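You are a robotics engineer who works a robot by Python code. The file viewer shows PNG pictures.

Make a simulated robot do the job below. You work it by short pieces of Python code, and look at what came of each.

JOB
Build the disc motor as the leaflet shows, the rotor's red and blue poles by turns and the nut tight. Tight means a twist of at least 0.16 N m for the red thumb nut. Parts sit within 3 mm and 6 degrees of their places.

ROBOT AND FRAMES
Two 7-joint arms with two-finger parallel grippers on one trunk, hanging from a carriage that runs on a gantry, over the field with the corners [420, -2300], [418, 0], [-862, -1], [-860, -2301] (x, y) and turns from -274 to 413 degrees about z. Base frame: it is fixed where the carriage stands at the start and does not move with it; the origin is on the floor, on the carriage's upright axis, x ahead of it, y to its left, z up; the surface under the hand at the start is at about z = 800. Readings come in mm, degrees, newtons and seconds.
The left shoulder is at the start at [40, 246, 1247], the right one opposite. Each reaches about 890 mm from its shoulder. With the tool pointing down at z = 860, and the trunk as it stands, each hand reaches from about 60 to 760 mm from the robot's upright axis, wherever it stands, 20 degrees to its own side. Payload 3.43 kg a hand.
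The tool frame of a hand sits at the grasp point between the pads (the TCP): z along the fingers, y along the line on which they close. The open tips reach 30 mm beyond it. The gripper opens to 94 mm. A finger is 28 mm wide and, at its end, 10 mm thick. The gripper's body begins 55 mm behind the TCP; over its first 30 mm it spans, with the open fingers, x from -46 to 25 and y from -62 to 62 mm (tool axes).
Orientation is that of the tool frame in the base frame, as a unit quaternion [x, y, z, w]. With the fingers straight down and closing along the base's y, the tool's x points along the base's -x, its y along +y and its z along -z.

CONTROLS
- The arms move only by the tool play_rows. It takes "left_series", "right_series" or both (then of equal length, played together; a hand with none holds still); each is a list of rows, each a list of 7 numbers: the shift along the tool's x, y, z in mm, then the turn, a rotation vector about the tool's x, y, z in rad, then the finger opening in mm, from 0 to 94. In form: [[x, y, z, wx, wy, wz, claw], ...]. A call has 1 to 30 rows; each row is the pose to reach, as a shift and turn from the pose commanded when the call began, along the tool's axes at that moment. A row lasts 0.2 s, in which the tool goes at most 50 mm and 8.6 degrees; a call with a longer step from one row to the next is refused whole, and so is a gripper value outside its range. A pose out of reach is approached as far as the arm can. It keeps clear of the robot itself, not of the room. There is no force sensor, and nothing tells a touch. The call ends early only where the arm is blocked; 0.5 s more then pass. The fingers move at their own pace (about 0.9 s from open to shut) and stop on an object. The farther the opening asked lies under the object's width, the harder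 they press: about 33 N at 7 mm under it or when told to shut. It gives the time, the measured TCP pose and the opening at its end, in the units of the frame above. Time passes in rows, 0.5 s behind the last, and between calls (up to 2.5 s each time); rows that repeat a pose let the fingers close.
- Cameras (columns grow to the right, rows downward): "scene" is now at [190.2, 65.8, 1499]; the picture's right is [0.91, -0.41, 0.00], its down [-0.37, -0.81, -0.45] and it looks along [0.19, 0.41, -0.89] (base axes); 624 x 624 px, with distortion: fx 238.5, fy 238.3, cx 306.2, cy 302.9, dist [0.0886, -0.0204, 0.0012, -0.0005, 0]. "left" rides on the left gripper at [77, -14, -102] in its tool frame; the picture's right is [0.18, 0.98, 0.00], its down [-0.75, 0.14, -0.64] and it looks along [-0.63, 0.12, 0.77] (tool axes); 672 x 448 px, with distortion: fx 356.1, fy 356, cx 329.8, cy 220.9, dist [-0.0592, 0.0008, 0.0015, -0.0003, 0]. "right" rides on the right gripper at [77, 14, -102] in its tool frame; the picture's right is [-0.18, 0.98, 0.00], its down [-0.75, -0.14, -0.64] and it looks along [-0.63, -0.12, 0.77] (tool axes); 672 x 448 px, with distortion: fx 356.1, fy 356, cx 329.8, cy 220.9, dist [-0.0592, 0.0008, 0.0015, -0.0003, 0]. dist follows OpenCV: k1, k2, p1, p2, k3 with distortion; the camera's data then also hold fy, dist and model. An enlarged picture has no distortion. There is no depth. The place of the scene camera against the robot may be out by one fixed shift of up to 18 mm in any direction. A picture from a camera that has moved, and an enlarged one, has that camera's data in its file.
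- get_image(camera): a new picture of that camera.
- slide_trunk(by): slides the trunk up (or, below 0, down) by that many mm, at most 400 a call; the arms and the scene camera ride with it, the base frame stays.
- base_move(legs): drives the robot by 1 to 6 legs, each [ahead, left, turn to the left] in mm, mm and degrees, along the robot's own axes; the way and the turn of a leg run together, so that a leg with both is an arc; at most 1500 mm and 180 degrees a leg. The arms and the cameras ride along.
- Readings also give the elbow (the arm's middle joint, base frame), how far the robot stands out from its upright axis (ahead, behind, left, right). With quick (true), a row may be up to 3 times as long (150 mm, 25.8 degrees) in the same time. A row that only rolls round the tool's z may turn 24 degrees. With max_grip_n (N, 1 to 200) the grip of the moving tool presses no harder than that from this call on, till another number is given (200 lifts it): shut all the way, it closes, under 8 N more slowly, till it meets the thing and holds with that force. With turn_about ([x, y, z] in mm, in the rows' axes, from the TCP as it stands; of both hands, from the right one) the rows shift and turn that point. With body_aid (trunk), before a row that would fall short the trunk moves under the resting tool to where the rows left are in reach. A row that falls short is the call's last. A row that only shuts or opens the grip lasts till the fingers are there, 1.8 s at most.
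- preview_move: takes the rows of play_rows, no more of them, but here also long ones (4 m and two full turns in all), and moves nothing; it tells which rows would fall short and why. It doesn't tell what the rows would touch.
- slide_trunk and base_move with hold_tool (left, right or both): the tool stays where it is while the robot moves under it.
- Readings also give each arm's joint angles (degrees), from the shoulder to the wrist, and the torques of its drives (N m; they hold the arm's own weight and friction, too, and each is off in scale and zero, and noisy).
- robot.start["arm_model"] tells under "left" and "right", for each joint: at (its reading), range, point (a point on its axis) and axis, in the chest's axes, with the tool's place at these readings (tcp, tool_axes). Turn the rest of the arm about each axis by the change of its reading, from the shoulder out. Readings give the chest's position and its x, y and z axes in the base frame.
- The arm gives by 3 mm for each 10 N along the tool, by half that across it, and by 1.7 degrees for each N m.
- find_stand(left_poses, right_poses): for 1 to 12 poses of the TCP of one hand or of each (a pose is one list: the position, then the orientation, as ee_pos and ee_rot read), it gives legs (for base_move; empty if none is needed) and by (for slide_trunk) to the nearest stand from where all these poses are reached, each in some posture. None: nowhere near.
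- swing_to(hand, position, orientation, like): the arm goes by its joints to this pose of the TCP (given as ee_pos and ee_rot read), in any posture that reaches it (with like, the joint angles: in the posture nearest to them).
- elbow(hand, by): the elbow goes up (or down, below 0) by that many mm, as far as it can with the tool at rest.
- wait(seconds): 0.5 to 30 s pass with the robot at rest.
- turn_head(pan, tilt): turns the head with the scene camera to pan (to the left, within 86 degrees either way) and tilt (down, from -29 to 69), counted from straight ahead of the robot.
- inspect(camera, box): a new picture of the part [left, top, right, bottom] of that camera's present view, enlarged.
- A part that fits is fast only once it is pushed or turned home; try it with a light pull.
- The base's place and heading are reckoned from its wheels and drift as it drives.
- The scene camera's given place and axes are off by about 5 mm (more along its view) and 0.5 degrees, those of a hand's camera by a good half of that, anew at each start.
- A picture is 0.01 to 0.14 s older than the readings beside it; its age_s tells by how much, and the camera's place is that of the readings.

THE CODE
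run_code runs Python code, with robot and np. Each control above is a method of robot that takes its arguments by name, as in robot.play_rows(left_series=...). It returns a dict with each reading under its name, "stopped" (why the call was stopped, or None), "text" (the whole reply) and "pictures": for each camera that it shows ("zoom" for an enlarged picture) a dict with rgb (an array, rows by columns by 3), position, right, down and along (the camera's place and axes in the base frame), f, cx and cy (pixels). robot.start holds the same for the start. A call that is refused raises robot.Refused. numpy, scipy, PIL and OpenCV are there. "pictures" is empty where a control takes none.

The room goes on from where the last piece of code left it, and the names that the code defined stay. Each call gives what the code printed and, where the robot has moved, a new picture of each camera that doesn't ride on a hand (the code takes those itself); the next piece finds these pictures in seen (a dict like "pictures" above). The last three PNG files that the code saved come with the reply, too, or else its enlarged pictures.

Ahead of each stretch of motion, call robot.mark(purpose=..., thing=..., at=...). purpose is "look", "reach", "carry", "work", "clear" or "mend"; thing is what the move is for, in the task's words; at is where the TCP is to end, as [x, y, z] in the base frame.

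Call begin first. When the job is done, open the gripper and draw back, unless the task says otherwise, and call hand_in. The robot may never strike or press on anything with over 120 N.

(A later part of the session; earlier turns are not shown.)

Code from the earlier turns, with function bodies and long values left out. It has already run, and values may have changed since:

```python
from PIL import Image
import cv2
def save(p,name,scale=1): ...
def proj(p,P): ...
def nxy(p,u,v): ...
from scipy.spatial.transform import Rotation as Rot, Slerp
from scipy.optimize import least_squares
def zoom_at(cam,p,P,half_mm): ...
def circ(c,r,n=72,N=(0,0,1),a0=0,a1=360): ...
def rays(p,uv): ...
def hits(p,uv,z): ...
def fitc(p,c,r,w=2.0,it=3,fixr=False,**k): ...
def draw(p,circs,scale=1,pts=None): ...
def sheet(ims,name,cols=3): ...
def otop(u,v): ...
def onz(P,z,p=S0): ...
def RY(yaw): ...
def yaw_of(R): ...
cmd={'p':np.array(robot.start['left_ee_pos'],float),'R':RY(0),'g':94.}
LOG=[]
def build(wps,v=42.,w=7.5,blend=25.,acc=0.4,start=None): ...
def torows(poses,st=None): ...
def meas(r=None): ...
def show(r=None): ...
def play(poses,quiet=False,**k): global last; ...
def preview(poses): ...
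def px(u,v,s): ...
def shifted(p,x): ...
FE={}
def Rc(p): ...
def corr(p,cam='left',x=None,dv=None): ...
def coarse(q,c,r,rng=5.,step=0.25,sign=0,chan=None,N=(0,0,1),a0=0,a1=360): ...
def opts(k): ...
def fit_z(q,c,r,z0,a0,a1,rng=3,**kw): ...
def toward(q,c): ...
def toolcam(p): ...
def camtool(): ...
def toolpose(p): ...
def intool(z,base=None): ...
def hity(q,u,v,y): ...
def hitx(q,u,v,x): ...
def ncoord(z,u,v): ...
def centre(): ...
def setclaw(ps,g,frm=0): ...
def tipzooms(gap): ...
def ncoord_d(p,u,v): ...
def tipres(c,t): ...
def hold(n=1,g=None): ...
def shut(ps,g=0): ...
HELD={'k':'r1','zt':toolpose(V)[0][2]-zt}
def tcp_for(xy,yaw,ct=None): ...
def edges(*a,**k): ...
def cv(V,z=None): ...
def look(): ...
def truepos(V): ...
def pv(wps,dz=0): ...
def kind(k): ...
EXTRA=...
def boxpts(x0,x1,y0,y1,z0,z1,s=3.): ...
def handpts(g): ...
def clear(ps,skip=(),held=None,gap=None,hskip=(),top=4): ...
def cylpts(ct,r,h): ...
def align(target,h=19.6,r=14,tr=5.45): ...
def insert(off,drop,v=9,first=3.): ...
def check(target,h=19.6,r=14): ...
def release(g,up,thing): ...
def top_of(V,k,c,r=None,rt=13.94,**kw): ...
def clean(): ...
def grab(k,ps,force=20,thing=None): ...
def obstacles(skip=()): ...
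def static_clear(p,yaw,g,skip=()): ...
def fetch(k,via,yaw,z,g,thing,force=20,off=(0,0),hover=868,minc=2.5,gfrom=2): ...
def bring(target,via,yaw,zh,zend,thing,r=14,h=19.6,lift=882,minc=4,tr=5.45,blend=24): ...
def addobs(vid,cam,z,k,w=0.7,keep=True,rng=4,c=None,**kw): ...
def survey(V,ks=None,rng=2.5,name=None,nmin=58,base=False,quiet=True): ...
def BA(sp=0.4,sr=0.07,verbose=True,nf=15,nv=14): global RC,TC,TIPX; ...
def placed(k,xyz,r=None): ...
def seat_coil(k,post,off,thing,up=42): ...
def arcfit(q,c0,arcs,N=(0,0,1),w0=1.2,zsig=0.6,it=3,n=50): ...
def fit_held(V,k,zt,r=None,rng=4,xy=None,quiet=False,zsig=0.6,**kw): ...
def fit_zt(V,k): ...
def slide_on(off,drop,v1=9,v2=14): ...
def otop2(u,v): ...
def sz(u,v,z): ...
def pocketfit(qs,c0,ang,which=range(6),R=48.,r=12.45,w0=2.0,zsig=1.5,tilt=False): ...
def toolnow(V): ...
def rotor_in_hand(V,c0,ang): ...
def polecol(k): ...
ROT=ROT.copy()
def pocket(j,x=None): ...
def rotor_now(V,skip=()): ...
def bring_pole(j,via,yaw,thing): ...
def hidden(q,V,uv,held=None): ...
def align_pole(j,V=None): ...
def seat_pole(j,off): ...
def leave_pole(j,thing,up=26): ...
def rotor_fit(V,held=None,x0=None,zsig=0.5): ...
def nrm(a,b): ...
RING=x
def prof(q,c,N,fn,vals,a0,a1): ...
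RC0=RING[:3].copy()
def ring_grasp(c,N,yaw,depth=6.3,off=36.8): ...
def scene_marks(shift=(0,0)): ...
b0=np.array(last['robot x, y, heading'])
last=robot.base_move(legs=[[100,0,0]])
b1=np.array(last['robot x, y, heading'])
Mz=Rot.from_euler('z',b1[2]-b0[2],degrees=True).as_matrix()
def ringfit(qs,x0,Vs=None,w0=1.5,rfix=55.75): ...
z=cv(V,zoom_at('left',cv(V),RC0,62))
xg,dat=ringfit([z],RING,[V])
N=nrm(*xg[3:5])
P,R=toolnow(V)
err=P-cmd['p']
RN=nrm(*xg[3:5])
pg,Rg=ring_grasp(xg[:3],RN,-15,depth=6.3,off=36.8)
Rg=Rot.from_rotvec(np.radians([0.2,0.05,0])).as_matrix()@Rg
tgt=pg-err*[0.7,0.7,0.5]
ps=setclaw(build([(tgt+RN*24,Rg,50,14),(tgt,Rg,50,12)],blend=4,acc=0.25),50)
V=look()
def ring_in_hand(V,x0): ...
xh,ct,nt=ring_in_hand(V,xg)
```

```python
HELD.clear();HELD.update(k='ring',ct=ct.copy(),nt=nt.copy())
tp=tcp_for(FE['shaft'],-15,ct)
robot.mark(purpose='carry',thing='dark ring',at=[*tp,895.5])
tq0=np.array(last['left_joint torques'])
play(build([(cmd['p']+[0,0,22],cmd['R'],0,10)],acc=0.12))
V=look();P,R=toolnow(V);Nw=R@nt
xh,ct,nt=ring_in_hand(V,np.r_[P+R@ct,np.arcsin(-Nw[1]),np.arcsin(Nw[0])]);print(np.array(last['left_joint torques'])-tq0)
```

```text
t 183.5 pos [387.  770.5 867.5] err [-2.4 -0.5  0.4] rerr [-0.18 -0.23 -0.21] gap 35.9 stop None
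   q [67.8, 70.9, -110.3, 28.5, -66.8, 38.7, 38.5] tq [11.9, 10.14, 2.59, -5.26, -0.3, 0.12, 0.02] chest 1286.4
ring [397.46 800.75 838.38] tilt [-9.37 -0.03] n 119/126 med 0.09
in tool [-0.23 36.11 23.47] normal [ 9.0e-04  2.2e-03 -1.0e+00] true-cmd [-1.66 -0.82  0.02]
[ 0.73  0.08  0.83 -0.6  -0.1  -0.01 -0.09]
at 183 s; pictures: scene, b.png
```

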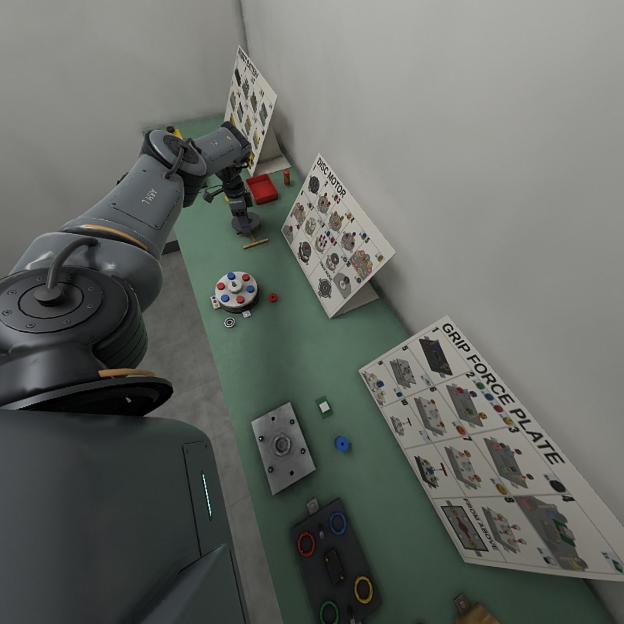

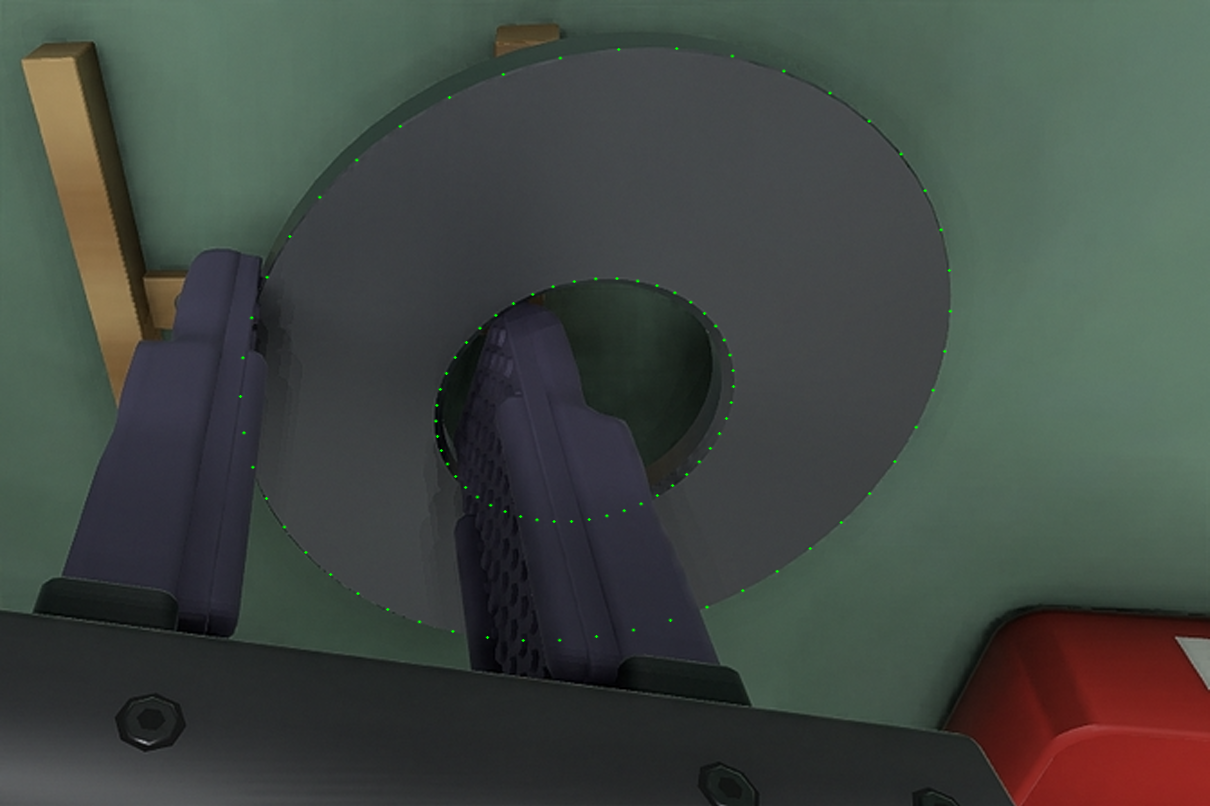

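```python
HELD.update(ct=ct.copy(),nt=nt.copy())
tp=tcp_for(FE['shaft'],-15,ct);p0=cmd['p']
ps=build([((375,715,915),RY(-15),0),((300,560,938),RY(-15),0),((*tp,938),RY(-15),0),((*tp,925),RY(-15),0,20)],v=30,blend=26,acc=0.25)
ringpts=np.vstack([cylpts(ct,56,7.6),cylpts(ct,45,7.6)[:, :]])
print(len(ps),preview(ps));assert clear(ps,held=ringpts,gap=36)>4
play(ps)
V=look();survey(V);BA();P,R=toolnow(V);save(V,'a.png',1.5)
xh,ct,nt=ring_in_hand(V,np.r_[P+R@ct,0,0])
def dots(V):
    o=[]
    for k,c,ch in(('yd',[194.17,509.5,816],[.6,.6,-.8]),('rd',[194.22,524.5,816],[1,-.5,-.2])):
        q=cv(V);u=proj(q,c)[0]
        if 12<u[0]<660 and 10<u[1]<240:
            g=fitc(q,coarse(q,np.array(c),4.85,rng=2.5,sign=-1,chan=ch),4.85,w=1,sign=-1,chan=ch);print(k,(g['c']-c).round(2),round(g['r'],2),g['n']);o.append(g['c']-c)
    return o
dots(V);print('ring-rotor',(xh[:3]-[ROT[0],ROT[1],865]).round(2),ROT[:3],FE['shaft'])
```

```text
15 every row is in reach
clear [('stud', 9.3), ('held:stud', 19.8), ('shaft', 20.1), ('held:shaft', 25.1)]
t 187.6 pos [260.3 490.1 926.2] err [-2.5  0.1  1.2] rerr [-0.27 -0.31 -0.06] gap 35.9 stop None
   q [73.0, 117.2, -102.7, 133.5, -63.5, -12.7, 87.3] tq [0.69, 6.58, 8.3, 2.43, -0.12, -0.22, -0.01] chest 1288.8
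seen ['bear2']
cam in tool [  80.68  -18.64 -105.21] [ 0.14  0.02 -0.31] centre [272.32 524.83 834.99] shaft [272.39 524.84 886.93   2.96] view [0.3  0.81 0.47] [ 0.05 -0.05  0.02]
ring [271.63 525.55 902.38] tilt [-0.64  0.03] n 113/119 med 0.06
in tool [-0.31 36.16 23.39] normal [-0.0047  0.0096 -0.9999] true-cmd [-1.03  0.76  0.81]
ring-rotor [-0.95  0.34 37.38] [272.58226098 525.20485222 845.3       ] [272.39402543 524.84188445 886.92966757   2.96315866]
at 188 s; pictures: scene, a.png, b.png
```

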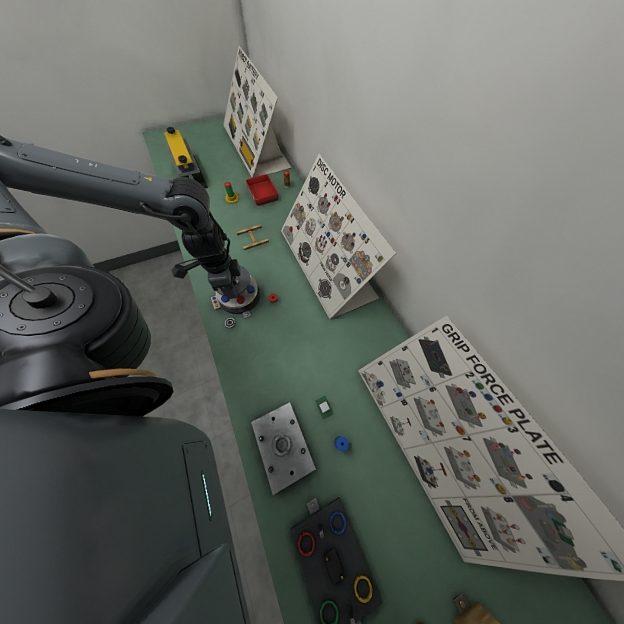

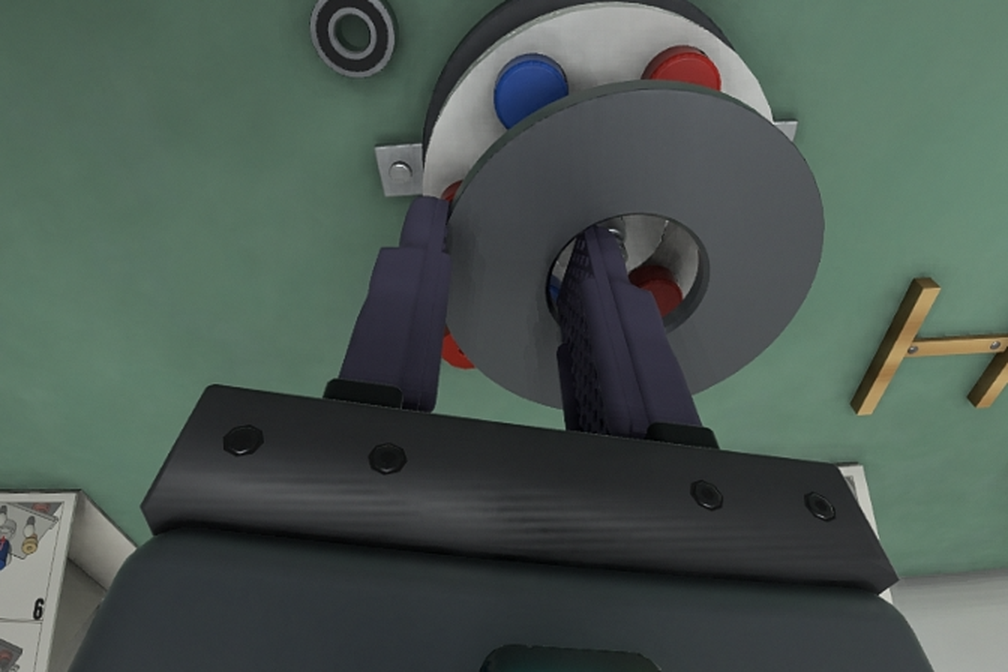

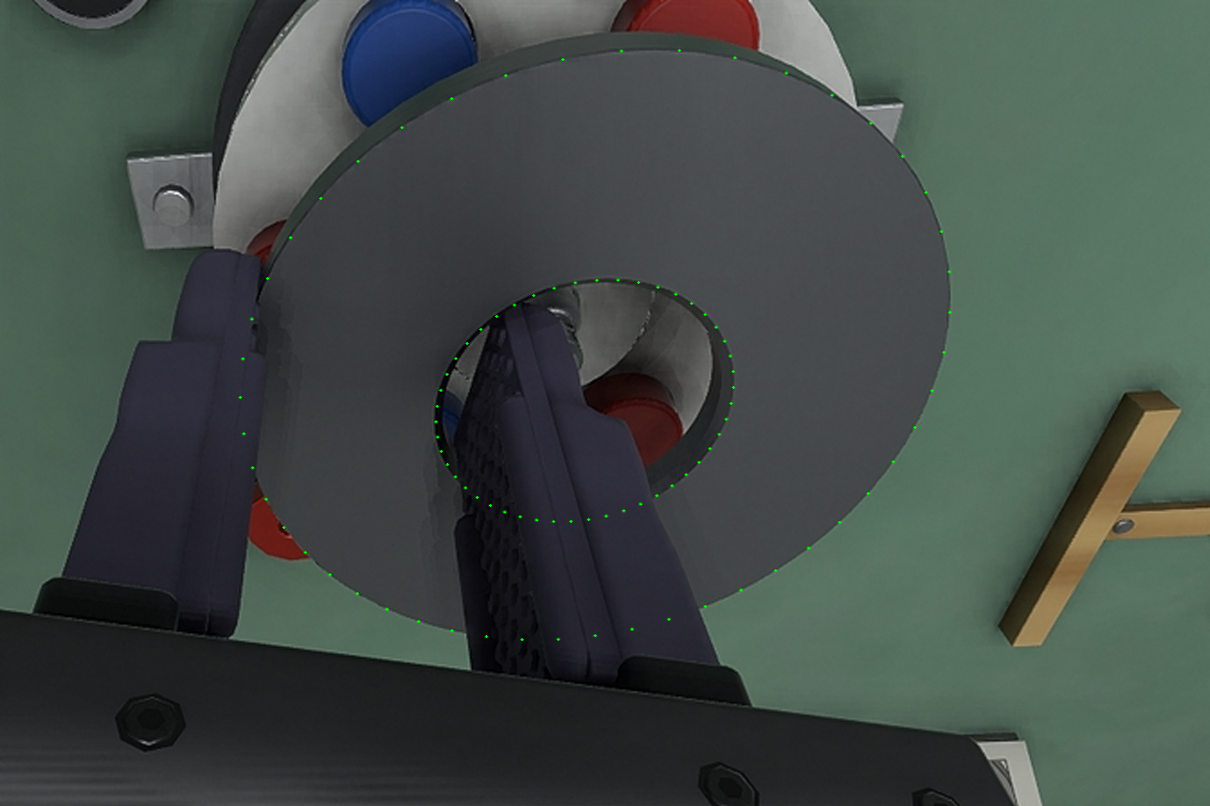

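```python
insert(np.array([-0.95,0.45]),30.4,v=8,first=3)
V=look();survey(V);BA();P,R=toolnow(V);save(V,'a.png',1.5)
xh,ct,nt=ring_in_hand(V,np.r_[P+R@ct,0,0]);print('ring-rotor',(xh[:3]-[ROT[0],ROT[1],865]).round(2),'tips z',P[2]-29.6)
Sn=robot.get_image(camera='scene')['pictures']['scene'];zz=zoom_at('scene',corr(Sn,'scene'),[272,525,855],80);save(zz,'c.png',1.5)
```

```text
t 188.9 pos [262.5 489.5 895.9] err [-1.3 -0.1  1.3] rerr [-0.16 -0.33  0.05] gap 35.9 stop None
   q [72.9, 114.1, -108.4, 130.6, -58.3, -15.6, 85.7] tq [0.98, 4.84, 7.59, 1.81, 0.12, -0.49, -0.01] chest 1289.4
seen ['bear2', 'nut']
cam in tool [  80.68  -18.63 -105.2 ] [ 0.14  0.02 -0.31] centre [272.32 524.83 834.98] shaft [272.39 524.84 886.92   2.96] view [-0.29 -0.21  0.29] [ 0.   -0.01  0.05]
ring [273.07 524.77 872.46] tilt [-0.66  0.11] n 104/115 med 0.07
in tool [-0.34 36.18 23.39] normal [-0.0059  0.0096 -0.9999] true-cmd [-0.61  0.45  1.32]
ring-rotor [ 0.49 -0.44  7.46] tips z 866.3230098646723
at 189 s; pictures: scene, a.png, b.png, c.png
```

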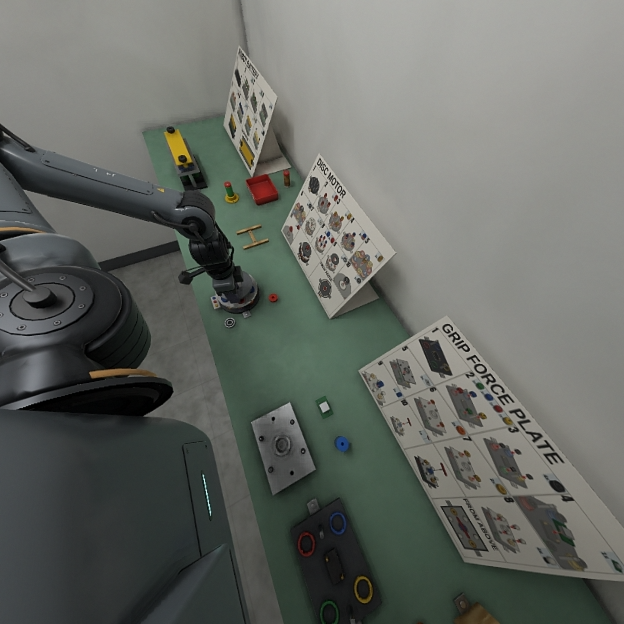

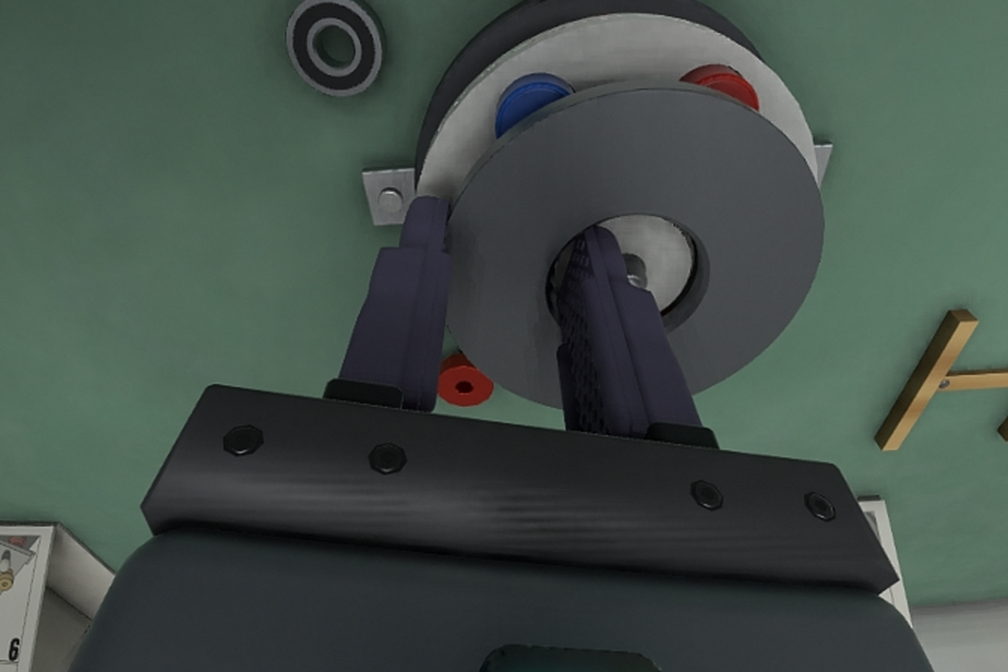

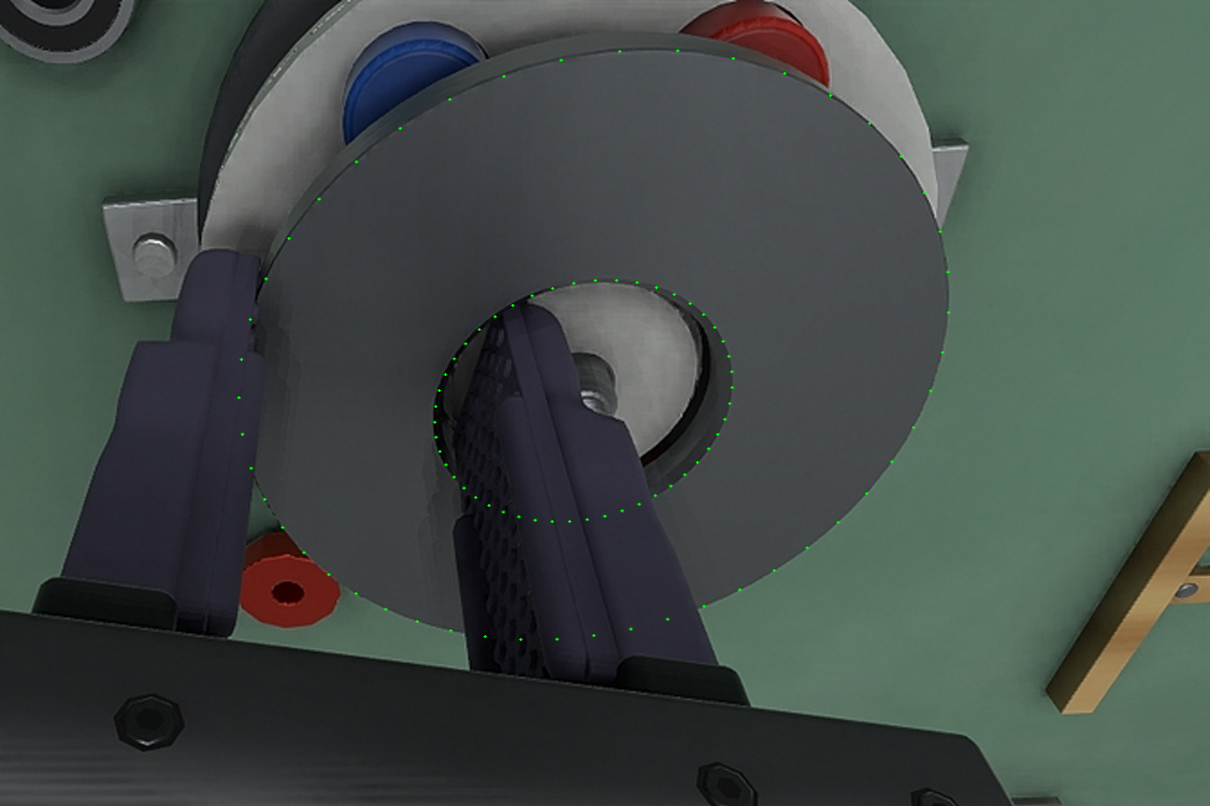

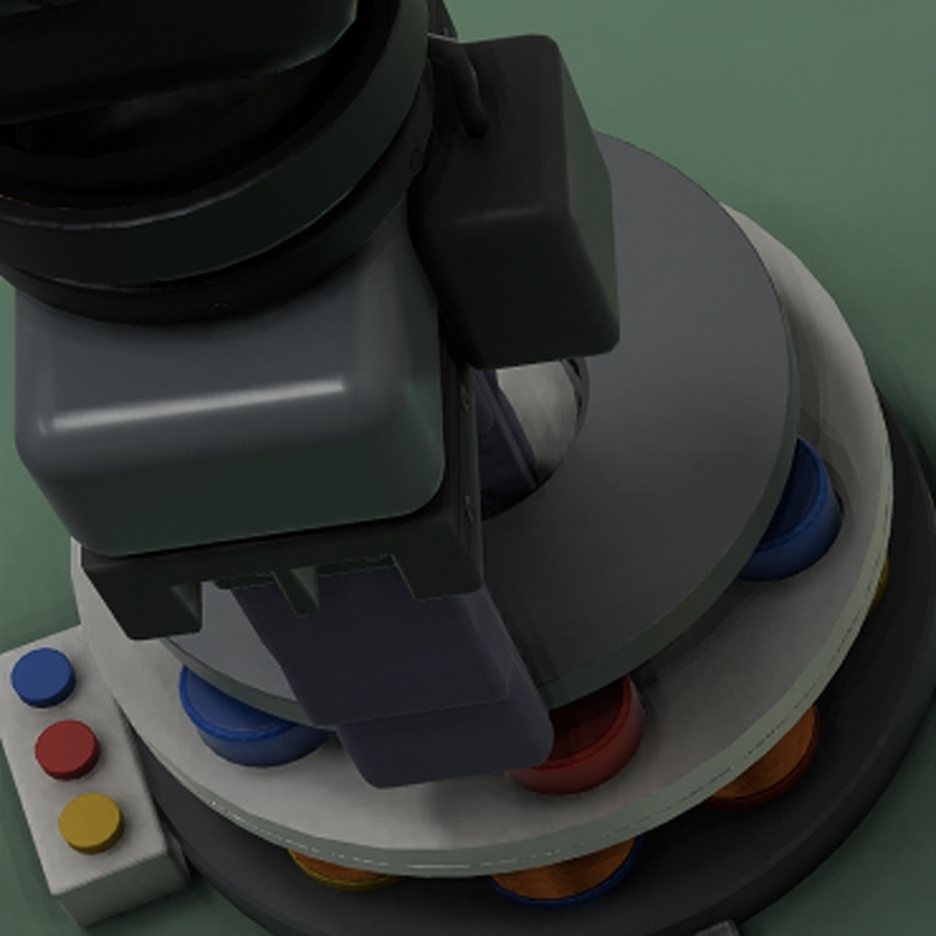

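```python
p1=cmd['p']+[-0.4,0.3,-1.1]
play([(p1,cmd['R'],0),(p1,cmd['R'],0)])
robot.mark(purpose='clear',thing='dark ring',at=[p1[0],p1[1],p1[2]+35])
play(hold(1,41.5))
V=look();survey(V);BA(verbose=False);P,R=toolnow(V);save(V,'a.png',1.5)
z=cv(V,zoom_at('left',cv(V),[272.5,525,862],64));save(z,'c.png',1.8)
x,dat=ringfit([z],np.r_[ROT[:2],862.7,0,0],[V],w0=2.5)
Image.fromarray(draw(z,[(x[:3],55.75,nrm(*x[3:5])),(x[:3],23.9,nrm(*x[3:5]))],1.8)).save('c.png')
```

```text
t 189.6 pos [262.6 489.5 895.9] err [-0.8 -0.4  2.4] rerr [-0.17 -0.44 -0.06] gap 35.9 stop None
   q [72.8, 114.2, -108.4, 130.6, -58.2, -15.7, 85.6] tq [-0.06, 6.38, 6.93, 1.13, -0.19, -0.54, -0.02] chest 1289.4
t 190.7 pos [263.2 490.3 896.3] err [-0.2  0.4  2.8] rerr [-0.06 -0.45 -0.17] gap 40.6 stop None
   q [72.7, 114.3, -108.5, 130.8, -58.0, -15.9, 85.6] tq [0.3, 5.62, 5.49, -0.19, 0.04, -0.8, 0.05] chest 1289.3
seen ['bear2']
ring [272.26 523.35 864.01] tilt [ 0.89 -0.17] n 105/120 med 0.07
at 191 s; pictures: scene, a.png, c.png
```

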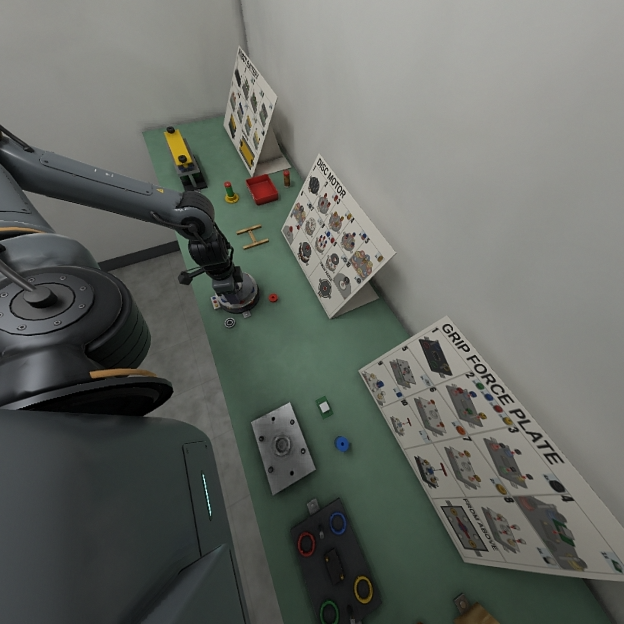

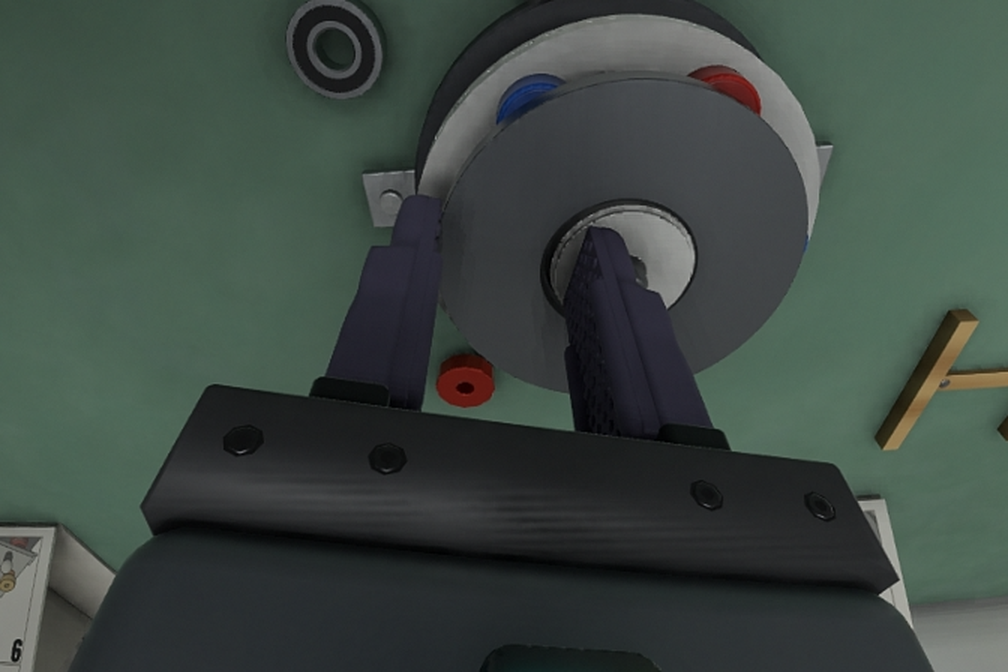

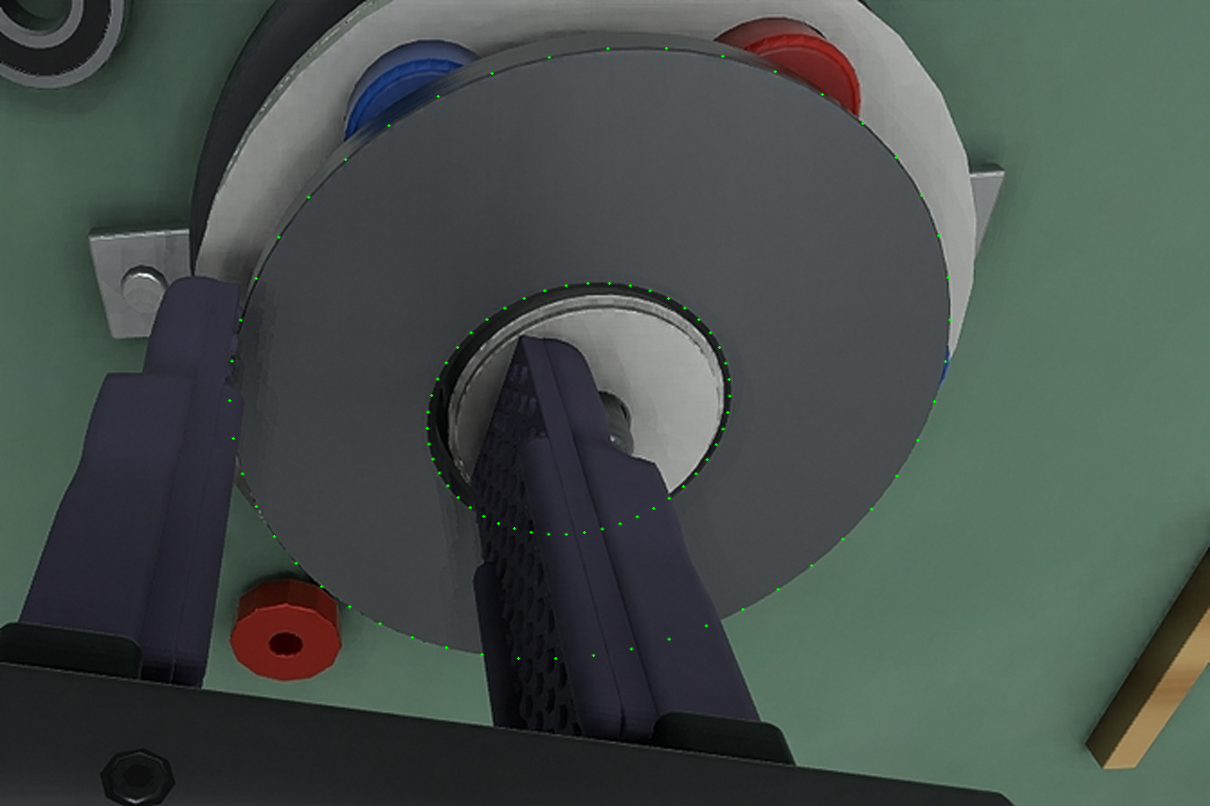

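```python
p0=cmd['p'].copy();ty=cmd['R'][:,1]
play(setclaw(build([(p0+[0,0,6]-ty*1.5,cmd['R'],41.5,14),(p0+[0,0,34]-ty*2,cmd['R'],41.5,26)],blend=3),41.5))
V=look();survey(V);BA();save(V,'a.png',1.5)
z=cv(V,zoom_at('left',cv(V),[272.5,525,862],64));x,dat=ringfit([z],np.r_[ROT[:2],863,0,0],[V],w0=2.5)
Sn=robot.get_image(camera='scene')['pictures']['scene'];zz=zoom_at('scene',corr(Sn,'scene'),[272,525,855],80);save(zz,'c.png',1.5)
for j in range(6): EXTRA.pop('pole%d'%j,None)
EXTRA['ring']=(*ROT[:2],60,864);EXTRA['hub']=(*ROT[:2],22,866)
print([(yw,*static_clear(np.array([*FE['bear2'][:2],831.7]),yw,44,('bear2',))) for yw in range(-15,70,10)])
print([(yw,*static_clear(np.array([*FE['nut'][:2],832]),yw,42,('nut',))) for yw in range(-15,70,10)])
```

```text
t 191.8 pos [261.7 488.  929.4] err [-1.2  0.1  1.9] rerr [-0.17 -0.44 -0.06] gap 41.2 stop None
   q [72.7, 117.5, -101.9, 134.5, -64.0, -12.7, 88.0] tq [-0.35, 5.05, 6.82, 1.77, -0.06, -0.17, 0.16] chest 1289.3
seen ['bear2', 'nut']
cam in tool [  80.69  -18.64 -105.2 ] [ 0.14  0.02 -0.31] centre [272.32 524.83 835.  ] shaft [272.39 524.84 886.94   2.96] view [0.37 0.41 0.25] [ 0.04  0.   -0.  ]
ring [272.52 523.99 864.22] tilt [-0.06  0.52] n 124/130 med 0.11
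[(-15, -0.6, 'rotor'), (-5, -0.1, 'rotor'), (5, 2.0, 'plate'), (15, 4.9, 'plate'), (25, 9.0, 'plate'), (35, 14.0, 'plate'), (45, 15.0, 'tab0-7-7'), (55, 10.5, 'tab0-7-7'), (65, 8.3, 'tab0-7-7')]
[(-15, 29.0, 'plate'), (-5, 23.9, 'plate'), (5, 19.7, 'plate'), (15, 16.5, 'plate'), (25, 14.1, 'rotor'), (35, 12.8, 'rotor'), (45, 13.3, 'rotor'), (55, 15.2, 'rotor'), (65, 14.5, 'rotor')]
at 192 s; pictures: scene, a.png, c.png
```

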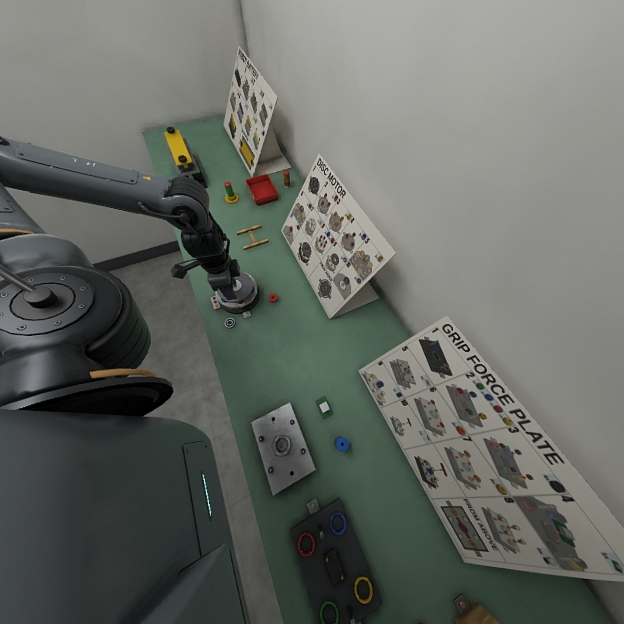

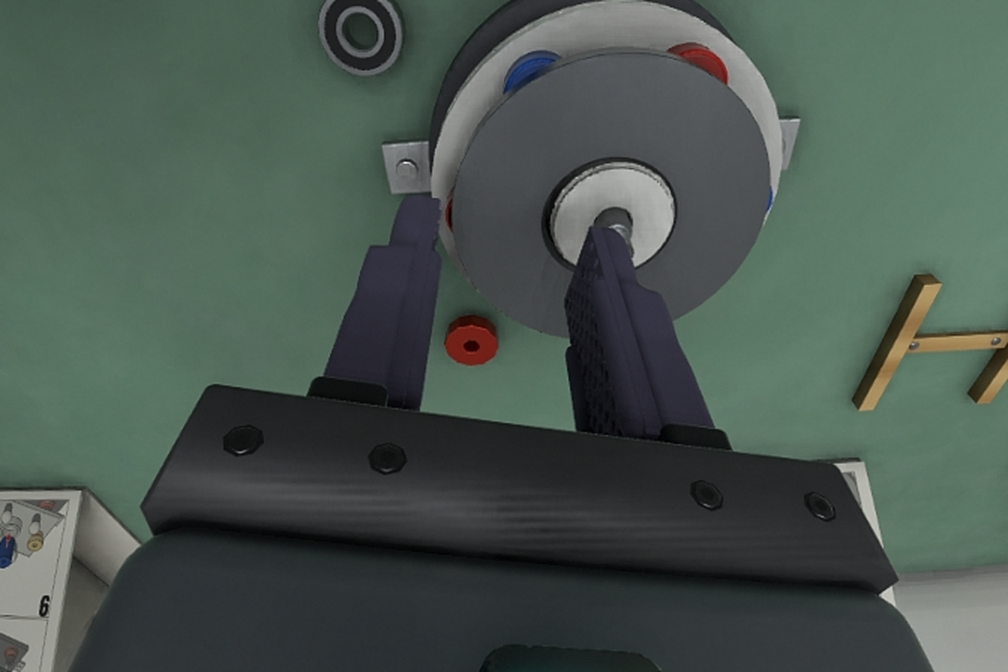

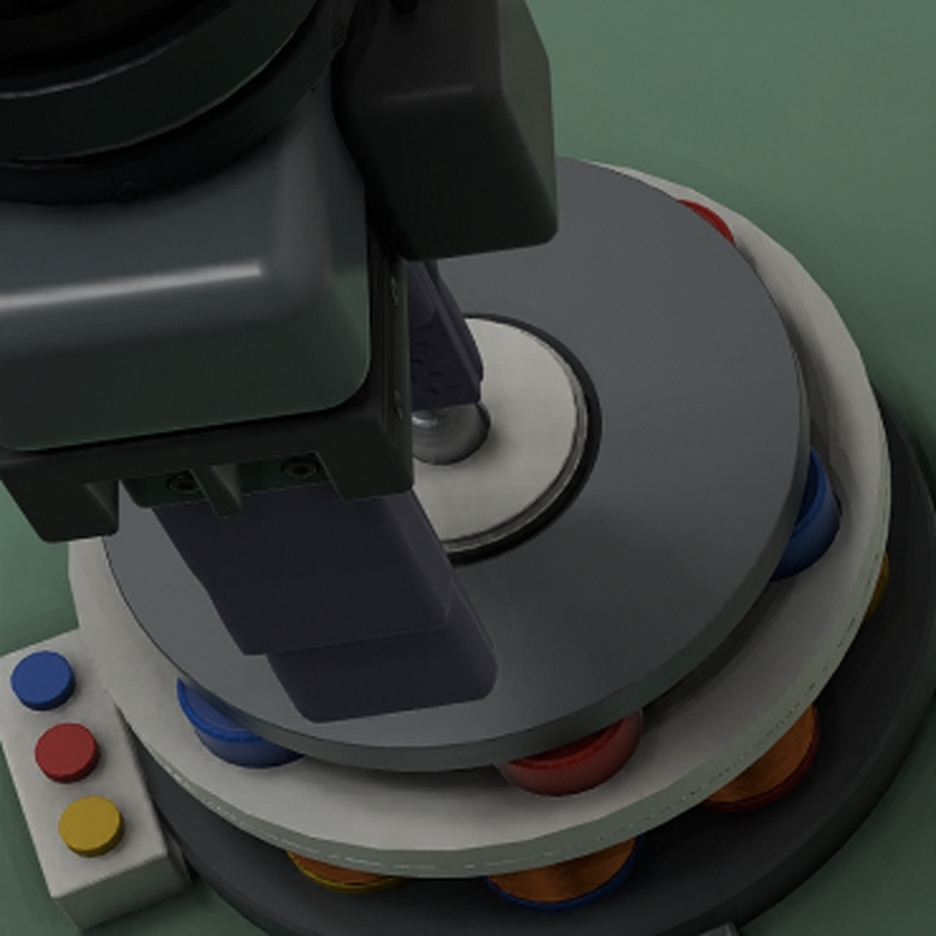

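```python
V,ft=fetch('bear2',[((228,452,912),10)],32,831.5,44,'bearing',gfrom=0,minc=1.2,hover=862)
Image.fromarray(draw(ft['q'],[(ft['c']-[0,0,10],16)],1.5,ft['uv'])).save('g.png')
assert ft['n']>45
off,ft,V=bring('shaft',[((240,475,918),32),((266,515,938),32),(938,32)],32,925,897,'bearing',r=16,h=10,lift=893,tr=2.96,blend=18)
dots(V)
```

```text
clear [('table', 1.5), ('bear2', 6.0), ('ring', 7.1), ('stud', 11.0)]
t 195.4 pos [213.3 437.5 831.9] err [-1.5  0.9  0.4] rerr [ 0.03 -0.11 -0.2 ] gap 30.8 stop None
   q [71.0, 109.2, -127.9, 132.5, -39.3, -28.6, 129.0] tq [-0.31, 5.12, 4.04, 4.35, -0.07, -0.12, 0.0] chest 1287.0
seen []
held bear2 world [213.7  437.91 810.05] tool [-0.22 -0.08 22.12] r 13.61 rms 0.02 n 82
zt by height 22.12 by size 22.05
held bear2 world [213.69 437.9  810.08] tool [-0.2  -0.08 22.09] r 13.60 rms 0.02 n 82
clear [('held:stud', 7.4), ('table', 9.9), ('ring', 10.5), ('held:ring', 11.4)]
t 197.4 pos [269.3 525.6 924.9] err [-2.9  0.8 -0.1] rerr [-0.08 -0.14 -0.2 ] gap 31.0 stop None
   q [72.7, 116.5, -101.6, 127.1, -63.3, -9.4, 129.3] tq [-0.24, 4.77, 6.68, 1.4, 0.09, -0.15, 0.08] chest 1290.1
seen ['nut']
cam in tool [  80.67  -18.65 -105.21] [ 0.14  0.02 -0.31] centre [272.32 524.83 835.  ] shaft [272.39 524.84 886.94   2.96] view [-0.61 -0.11 -0.07] [-0.02 -0.06 -0.02]
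held bear2 world [270.89 525.21 903.31] tool [-0.22 -0.09 22.1 ] r 13.60 rms 0.02 n 82
offset bottom-target [-1.47  0.36  6.37]  true-cmd [-1.61  0.39  0.41]
at 197 s; pictures: scene, g.png, h.png, a.png
```

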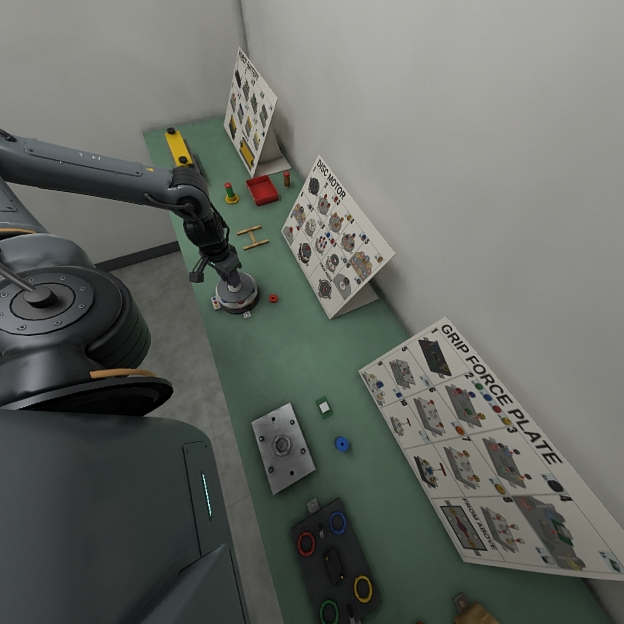

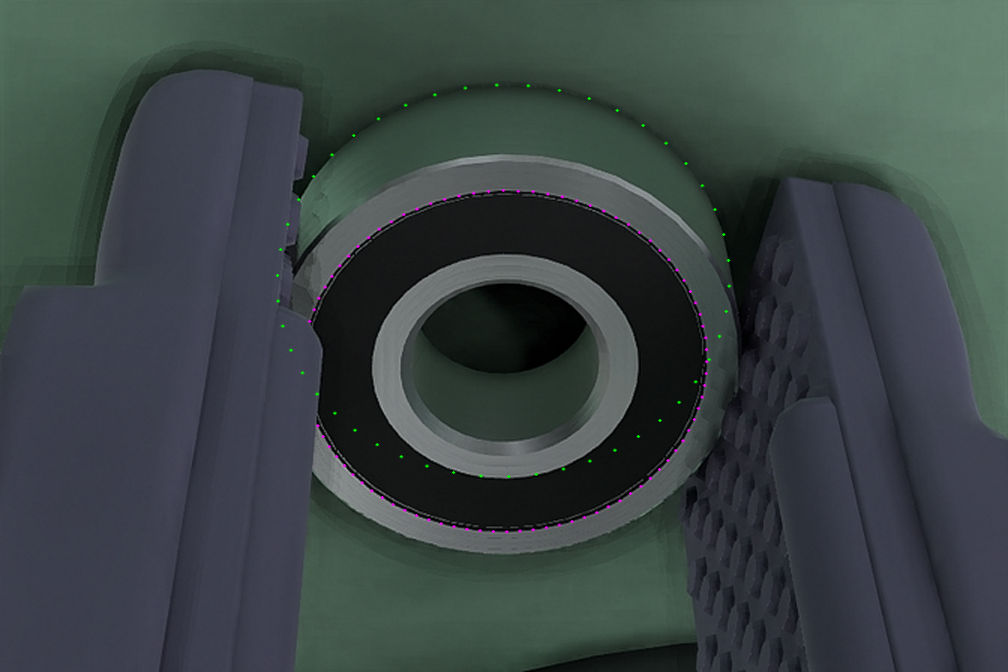

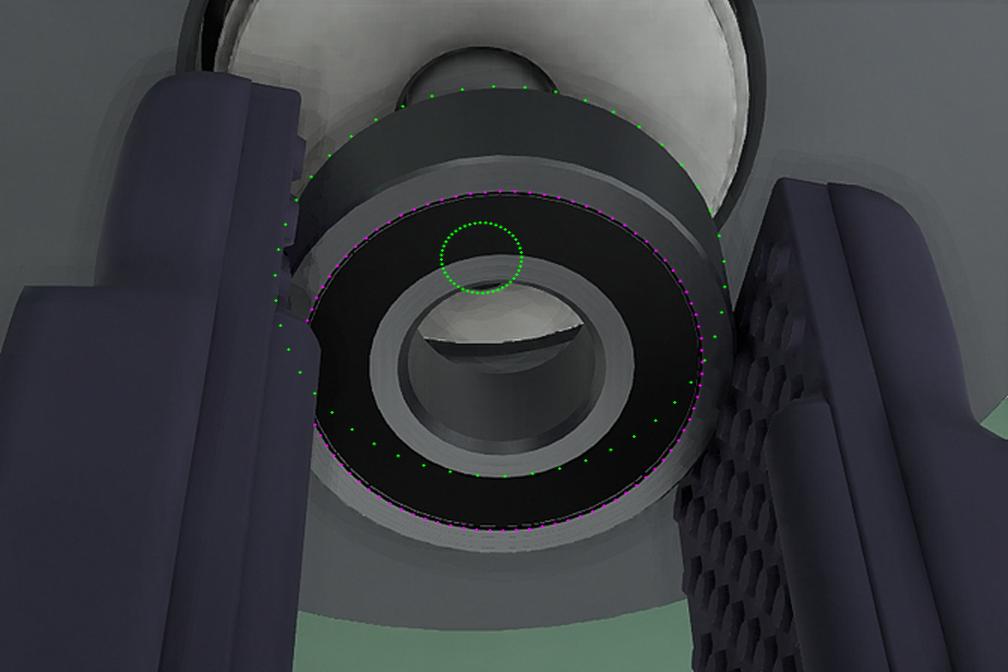

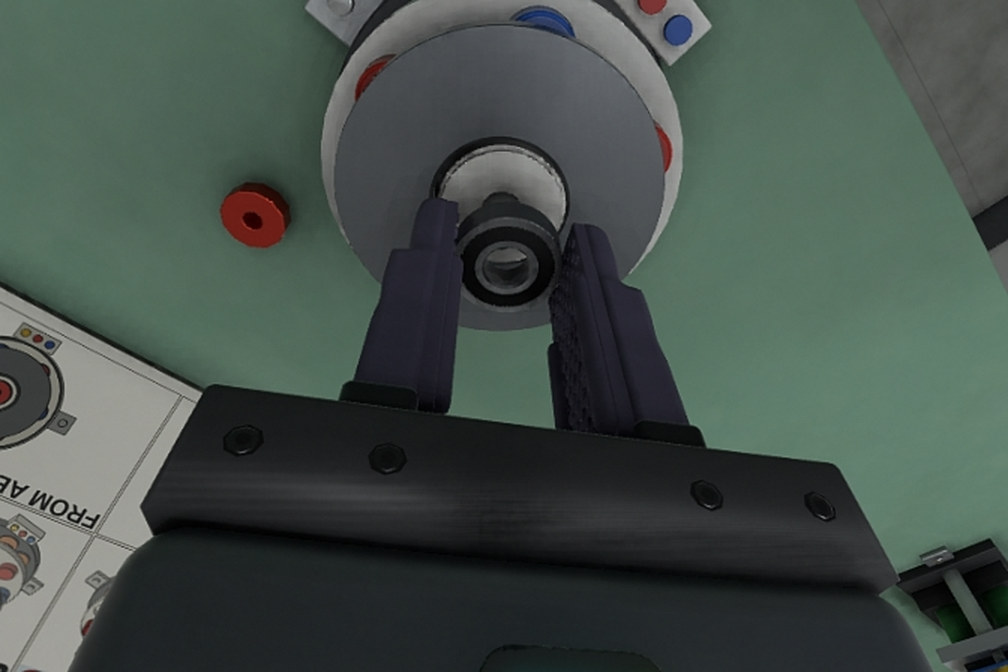

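```python
z=cv(V,zoom_at('left',cv(V),[272.5,525,862],64));x,dat=ringfit([z],np.r_[272.5,524,864,0,0],[V],w0=2.0)
d=x[:2]-[272.52,524.0];print('ring shift in this view',d.round(2))
assert np.linalg.norm(d)<1.2
slide_on(np.r_[off[:2]-0.4*d,0],off[2]+FE['shaft'][2]-865.4+0.5,v1=8,v2=8)
ft,V=check('shaft',r=16,h=10);save(V,'a.png',1.5)
```

```text
ring [272.4 523.7 863.9] tilt [-0.14  0.04] n 114/127 med 0.06
ring shift in this view [-0.12 -0.3 ]
t 198.8 pos [272.1 525.1 897.4] err [-1.5  0.8  0.8] rerr [-0.08 -0.14 -0.2 ] gap 31.0 stop None
   q [71.4, 113.5, -106.0, 124.5, -57.8, -11.5, 128.4] tq [0.94, 6.16, 6.15, 1.6, -0.08, -0.17, -0.03] chest 1290.1
seen ['nut', 'shaft']
held bear2 world [272.57 525.27 875.83] tool [-0.23 -0.1  22.1 ] r 13.61 rms 0.02 n 82
top-target [  0.17   0.43 -11.11] shift in hand [-0.01 -0.01 -0.  ] true-cmd [-1.36  0.92  1.34]
at 199 s; pictures: scene, h.png, a.png
```

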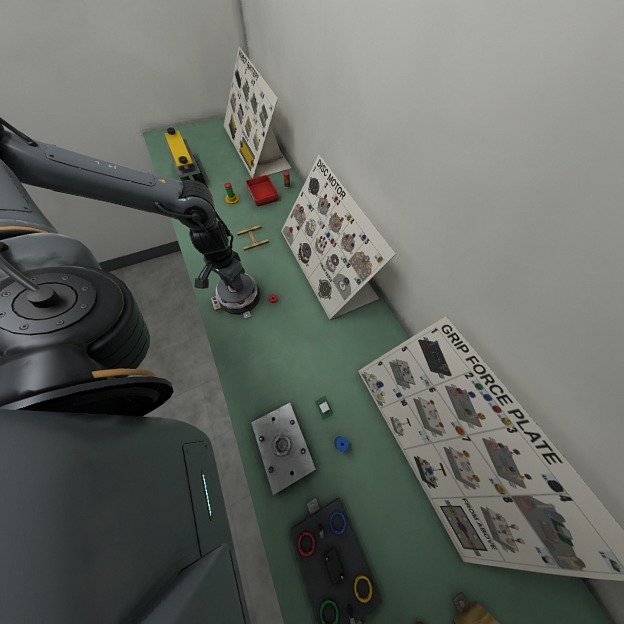

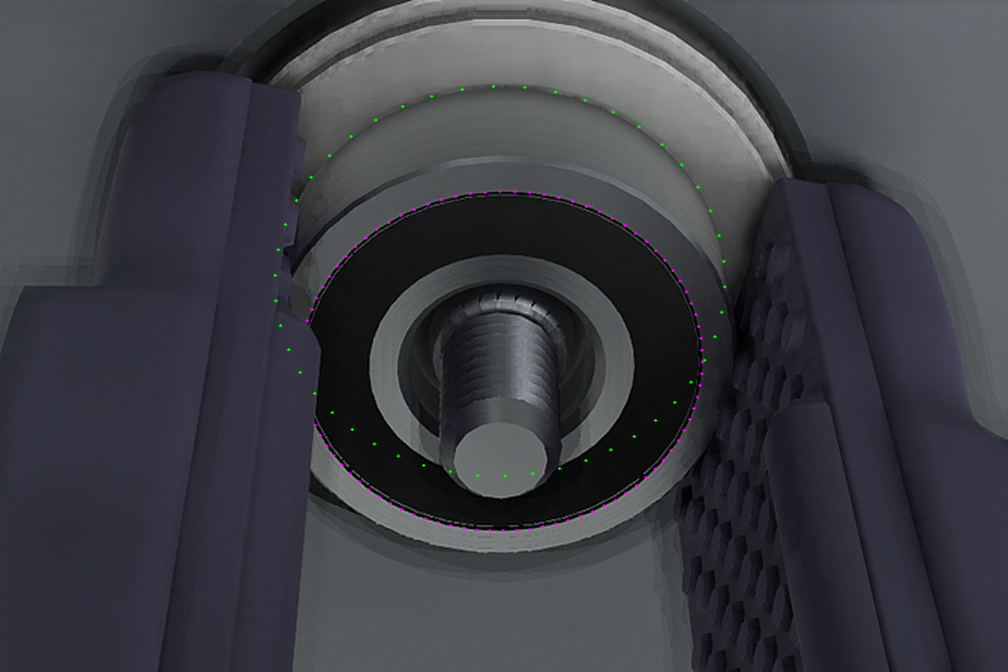

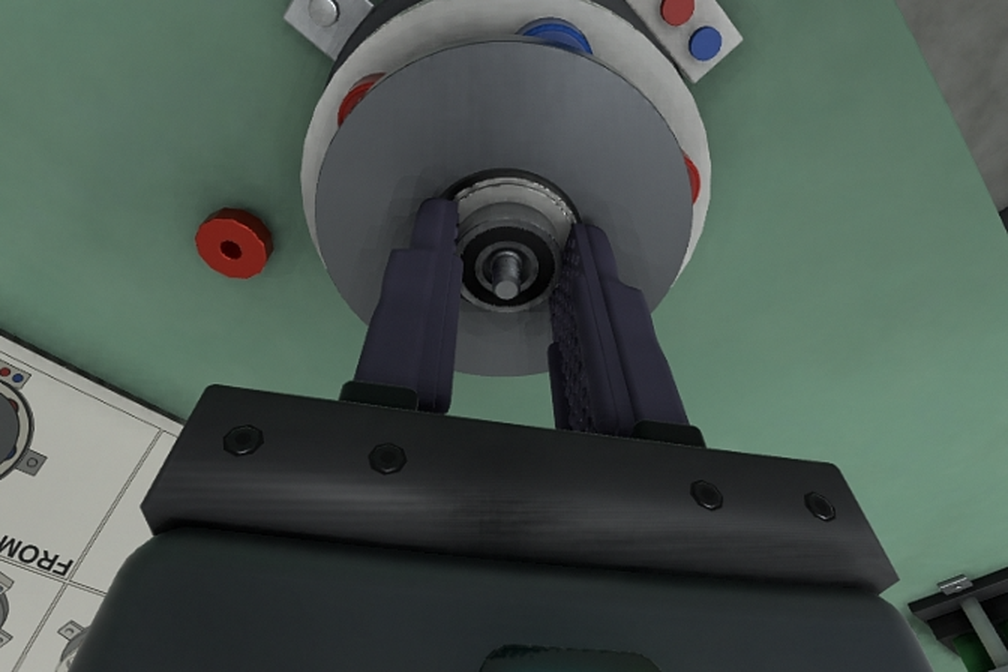

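```python
V=release(40,29,'bearing');survey(V);BA();X,_=top_of(V,'bear2',[*FE['shaft'][:2],875.6],rt=13.6);save(V,'b.png',1.5)
EXTRA['bearingB']=(*FE['shaft'][:2],16,876)
c=FE['nut'][:3];print(FE['nut'])
z=cv(V,zoom_at('left',cv(V),c-[0,0,5],22))
def polyfit12(q,c,r0=14.4):
    uv,st=edges(q,c,r0,w=1.3,n=240,sign=-1,chan=[1,-.3,-.3]);Q=hits(q,uv,c[2])[:,:2];best=None
    for a0 in range(0,30,5):
        def f(x):
            d=Q-x[:2];th=np.degrees(np.arctan2(d[:,1],d[:,0]));return np.linalg.norm(d,axis=1)*np.cos(np.radians((th-x[3]+15)%30-15))-x[2]
        s=least_squares(f,[c[0],c[1],r0-0.15,a0],loss='cauchy',f_scale=0.08)
        if best is None or s.cost<best.cost: best=s
    print('nut centre',best.x[:2].round(2),'half flats %.2f flat normal %.1f'%(best.x[2],best.x[3]%30),'med',np.median(abs(best.fun)).round(3));return best.x
xn=polyfit12(z,c)
a=toward(z,c);print(fit_z(z,c,14.4,807,a-25,a+25,rng=9))
Sn=robot.get_image(camera='scene')['pictures']['scene'];zz=corr(zoom_at('scene',corr(Sn,'scene'),c-[0,0,5],30),'scene');polyfit12(zz,c)
sheet([draw(z,[(c-[0,0,10],14.5),(c,4.6)],1.4),cv2.resize(zz['rgb'],(627,627))],'a.png',2)
```

```text
t 200.3 pos [271.  524.8 926.6] err [-2.6  0.5  1. ] rerr [-0.08 -0.14 -0.2 ] gap 39.9 stop None
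   q [72.5, 116.5, -100.7, 127.4, -63.8, -9.2, 129.8] tq [-0.05, 4.89, 7.27, 1.23, -0.07, 0.03, 0.08] chest 1289.9
seen ['nut', 'shaft']
cam in tool [  80.66  -18.66 -105.22] [ 0.14  0.02 -0.31] centre [272.32 524.83 835.01] shaft [272.39 524.84 886.95   2.96] view [ 0.15 -0.04  0.24] [ 0.03 -0.05  0.02]
bear2 at plane [272.65 525.28 875.6 ] by size [272.64 525.27 875.63] n 90
[372.60606841 462.80976738 813.75432506  14.44555112]
nut centre [372.55 462.7 ] half flats 14.32 flat normal 8.5 med 0.063
[(np.float64(801.2), np.float64(3.9)), (np.float64(803.9), np.float64(6.5)), (np.float64(813.7), np.float64(17.2)), (np.float64(814.7), np.float64(6.5))]
nut centre [372.75 462.76] half flats 14.31 flat normal 7.6 med 0.037
at 200 s; pictures: scene, b.png, a.png
```

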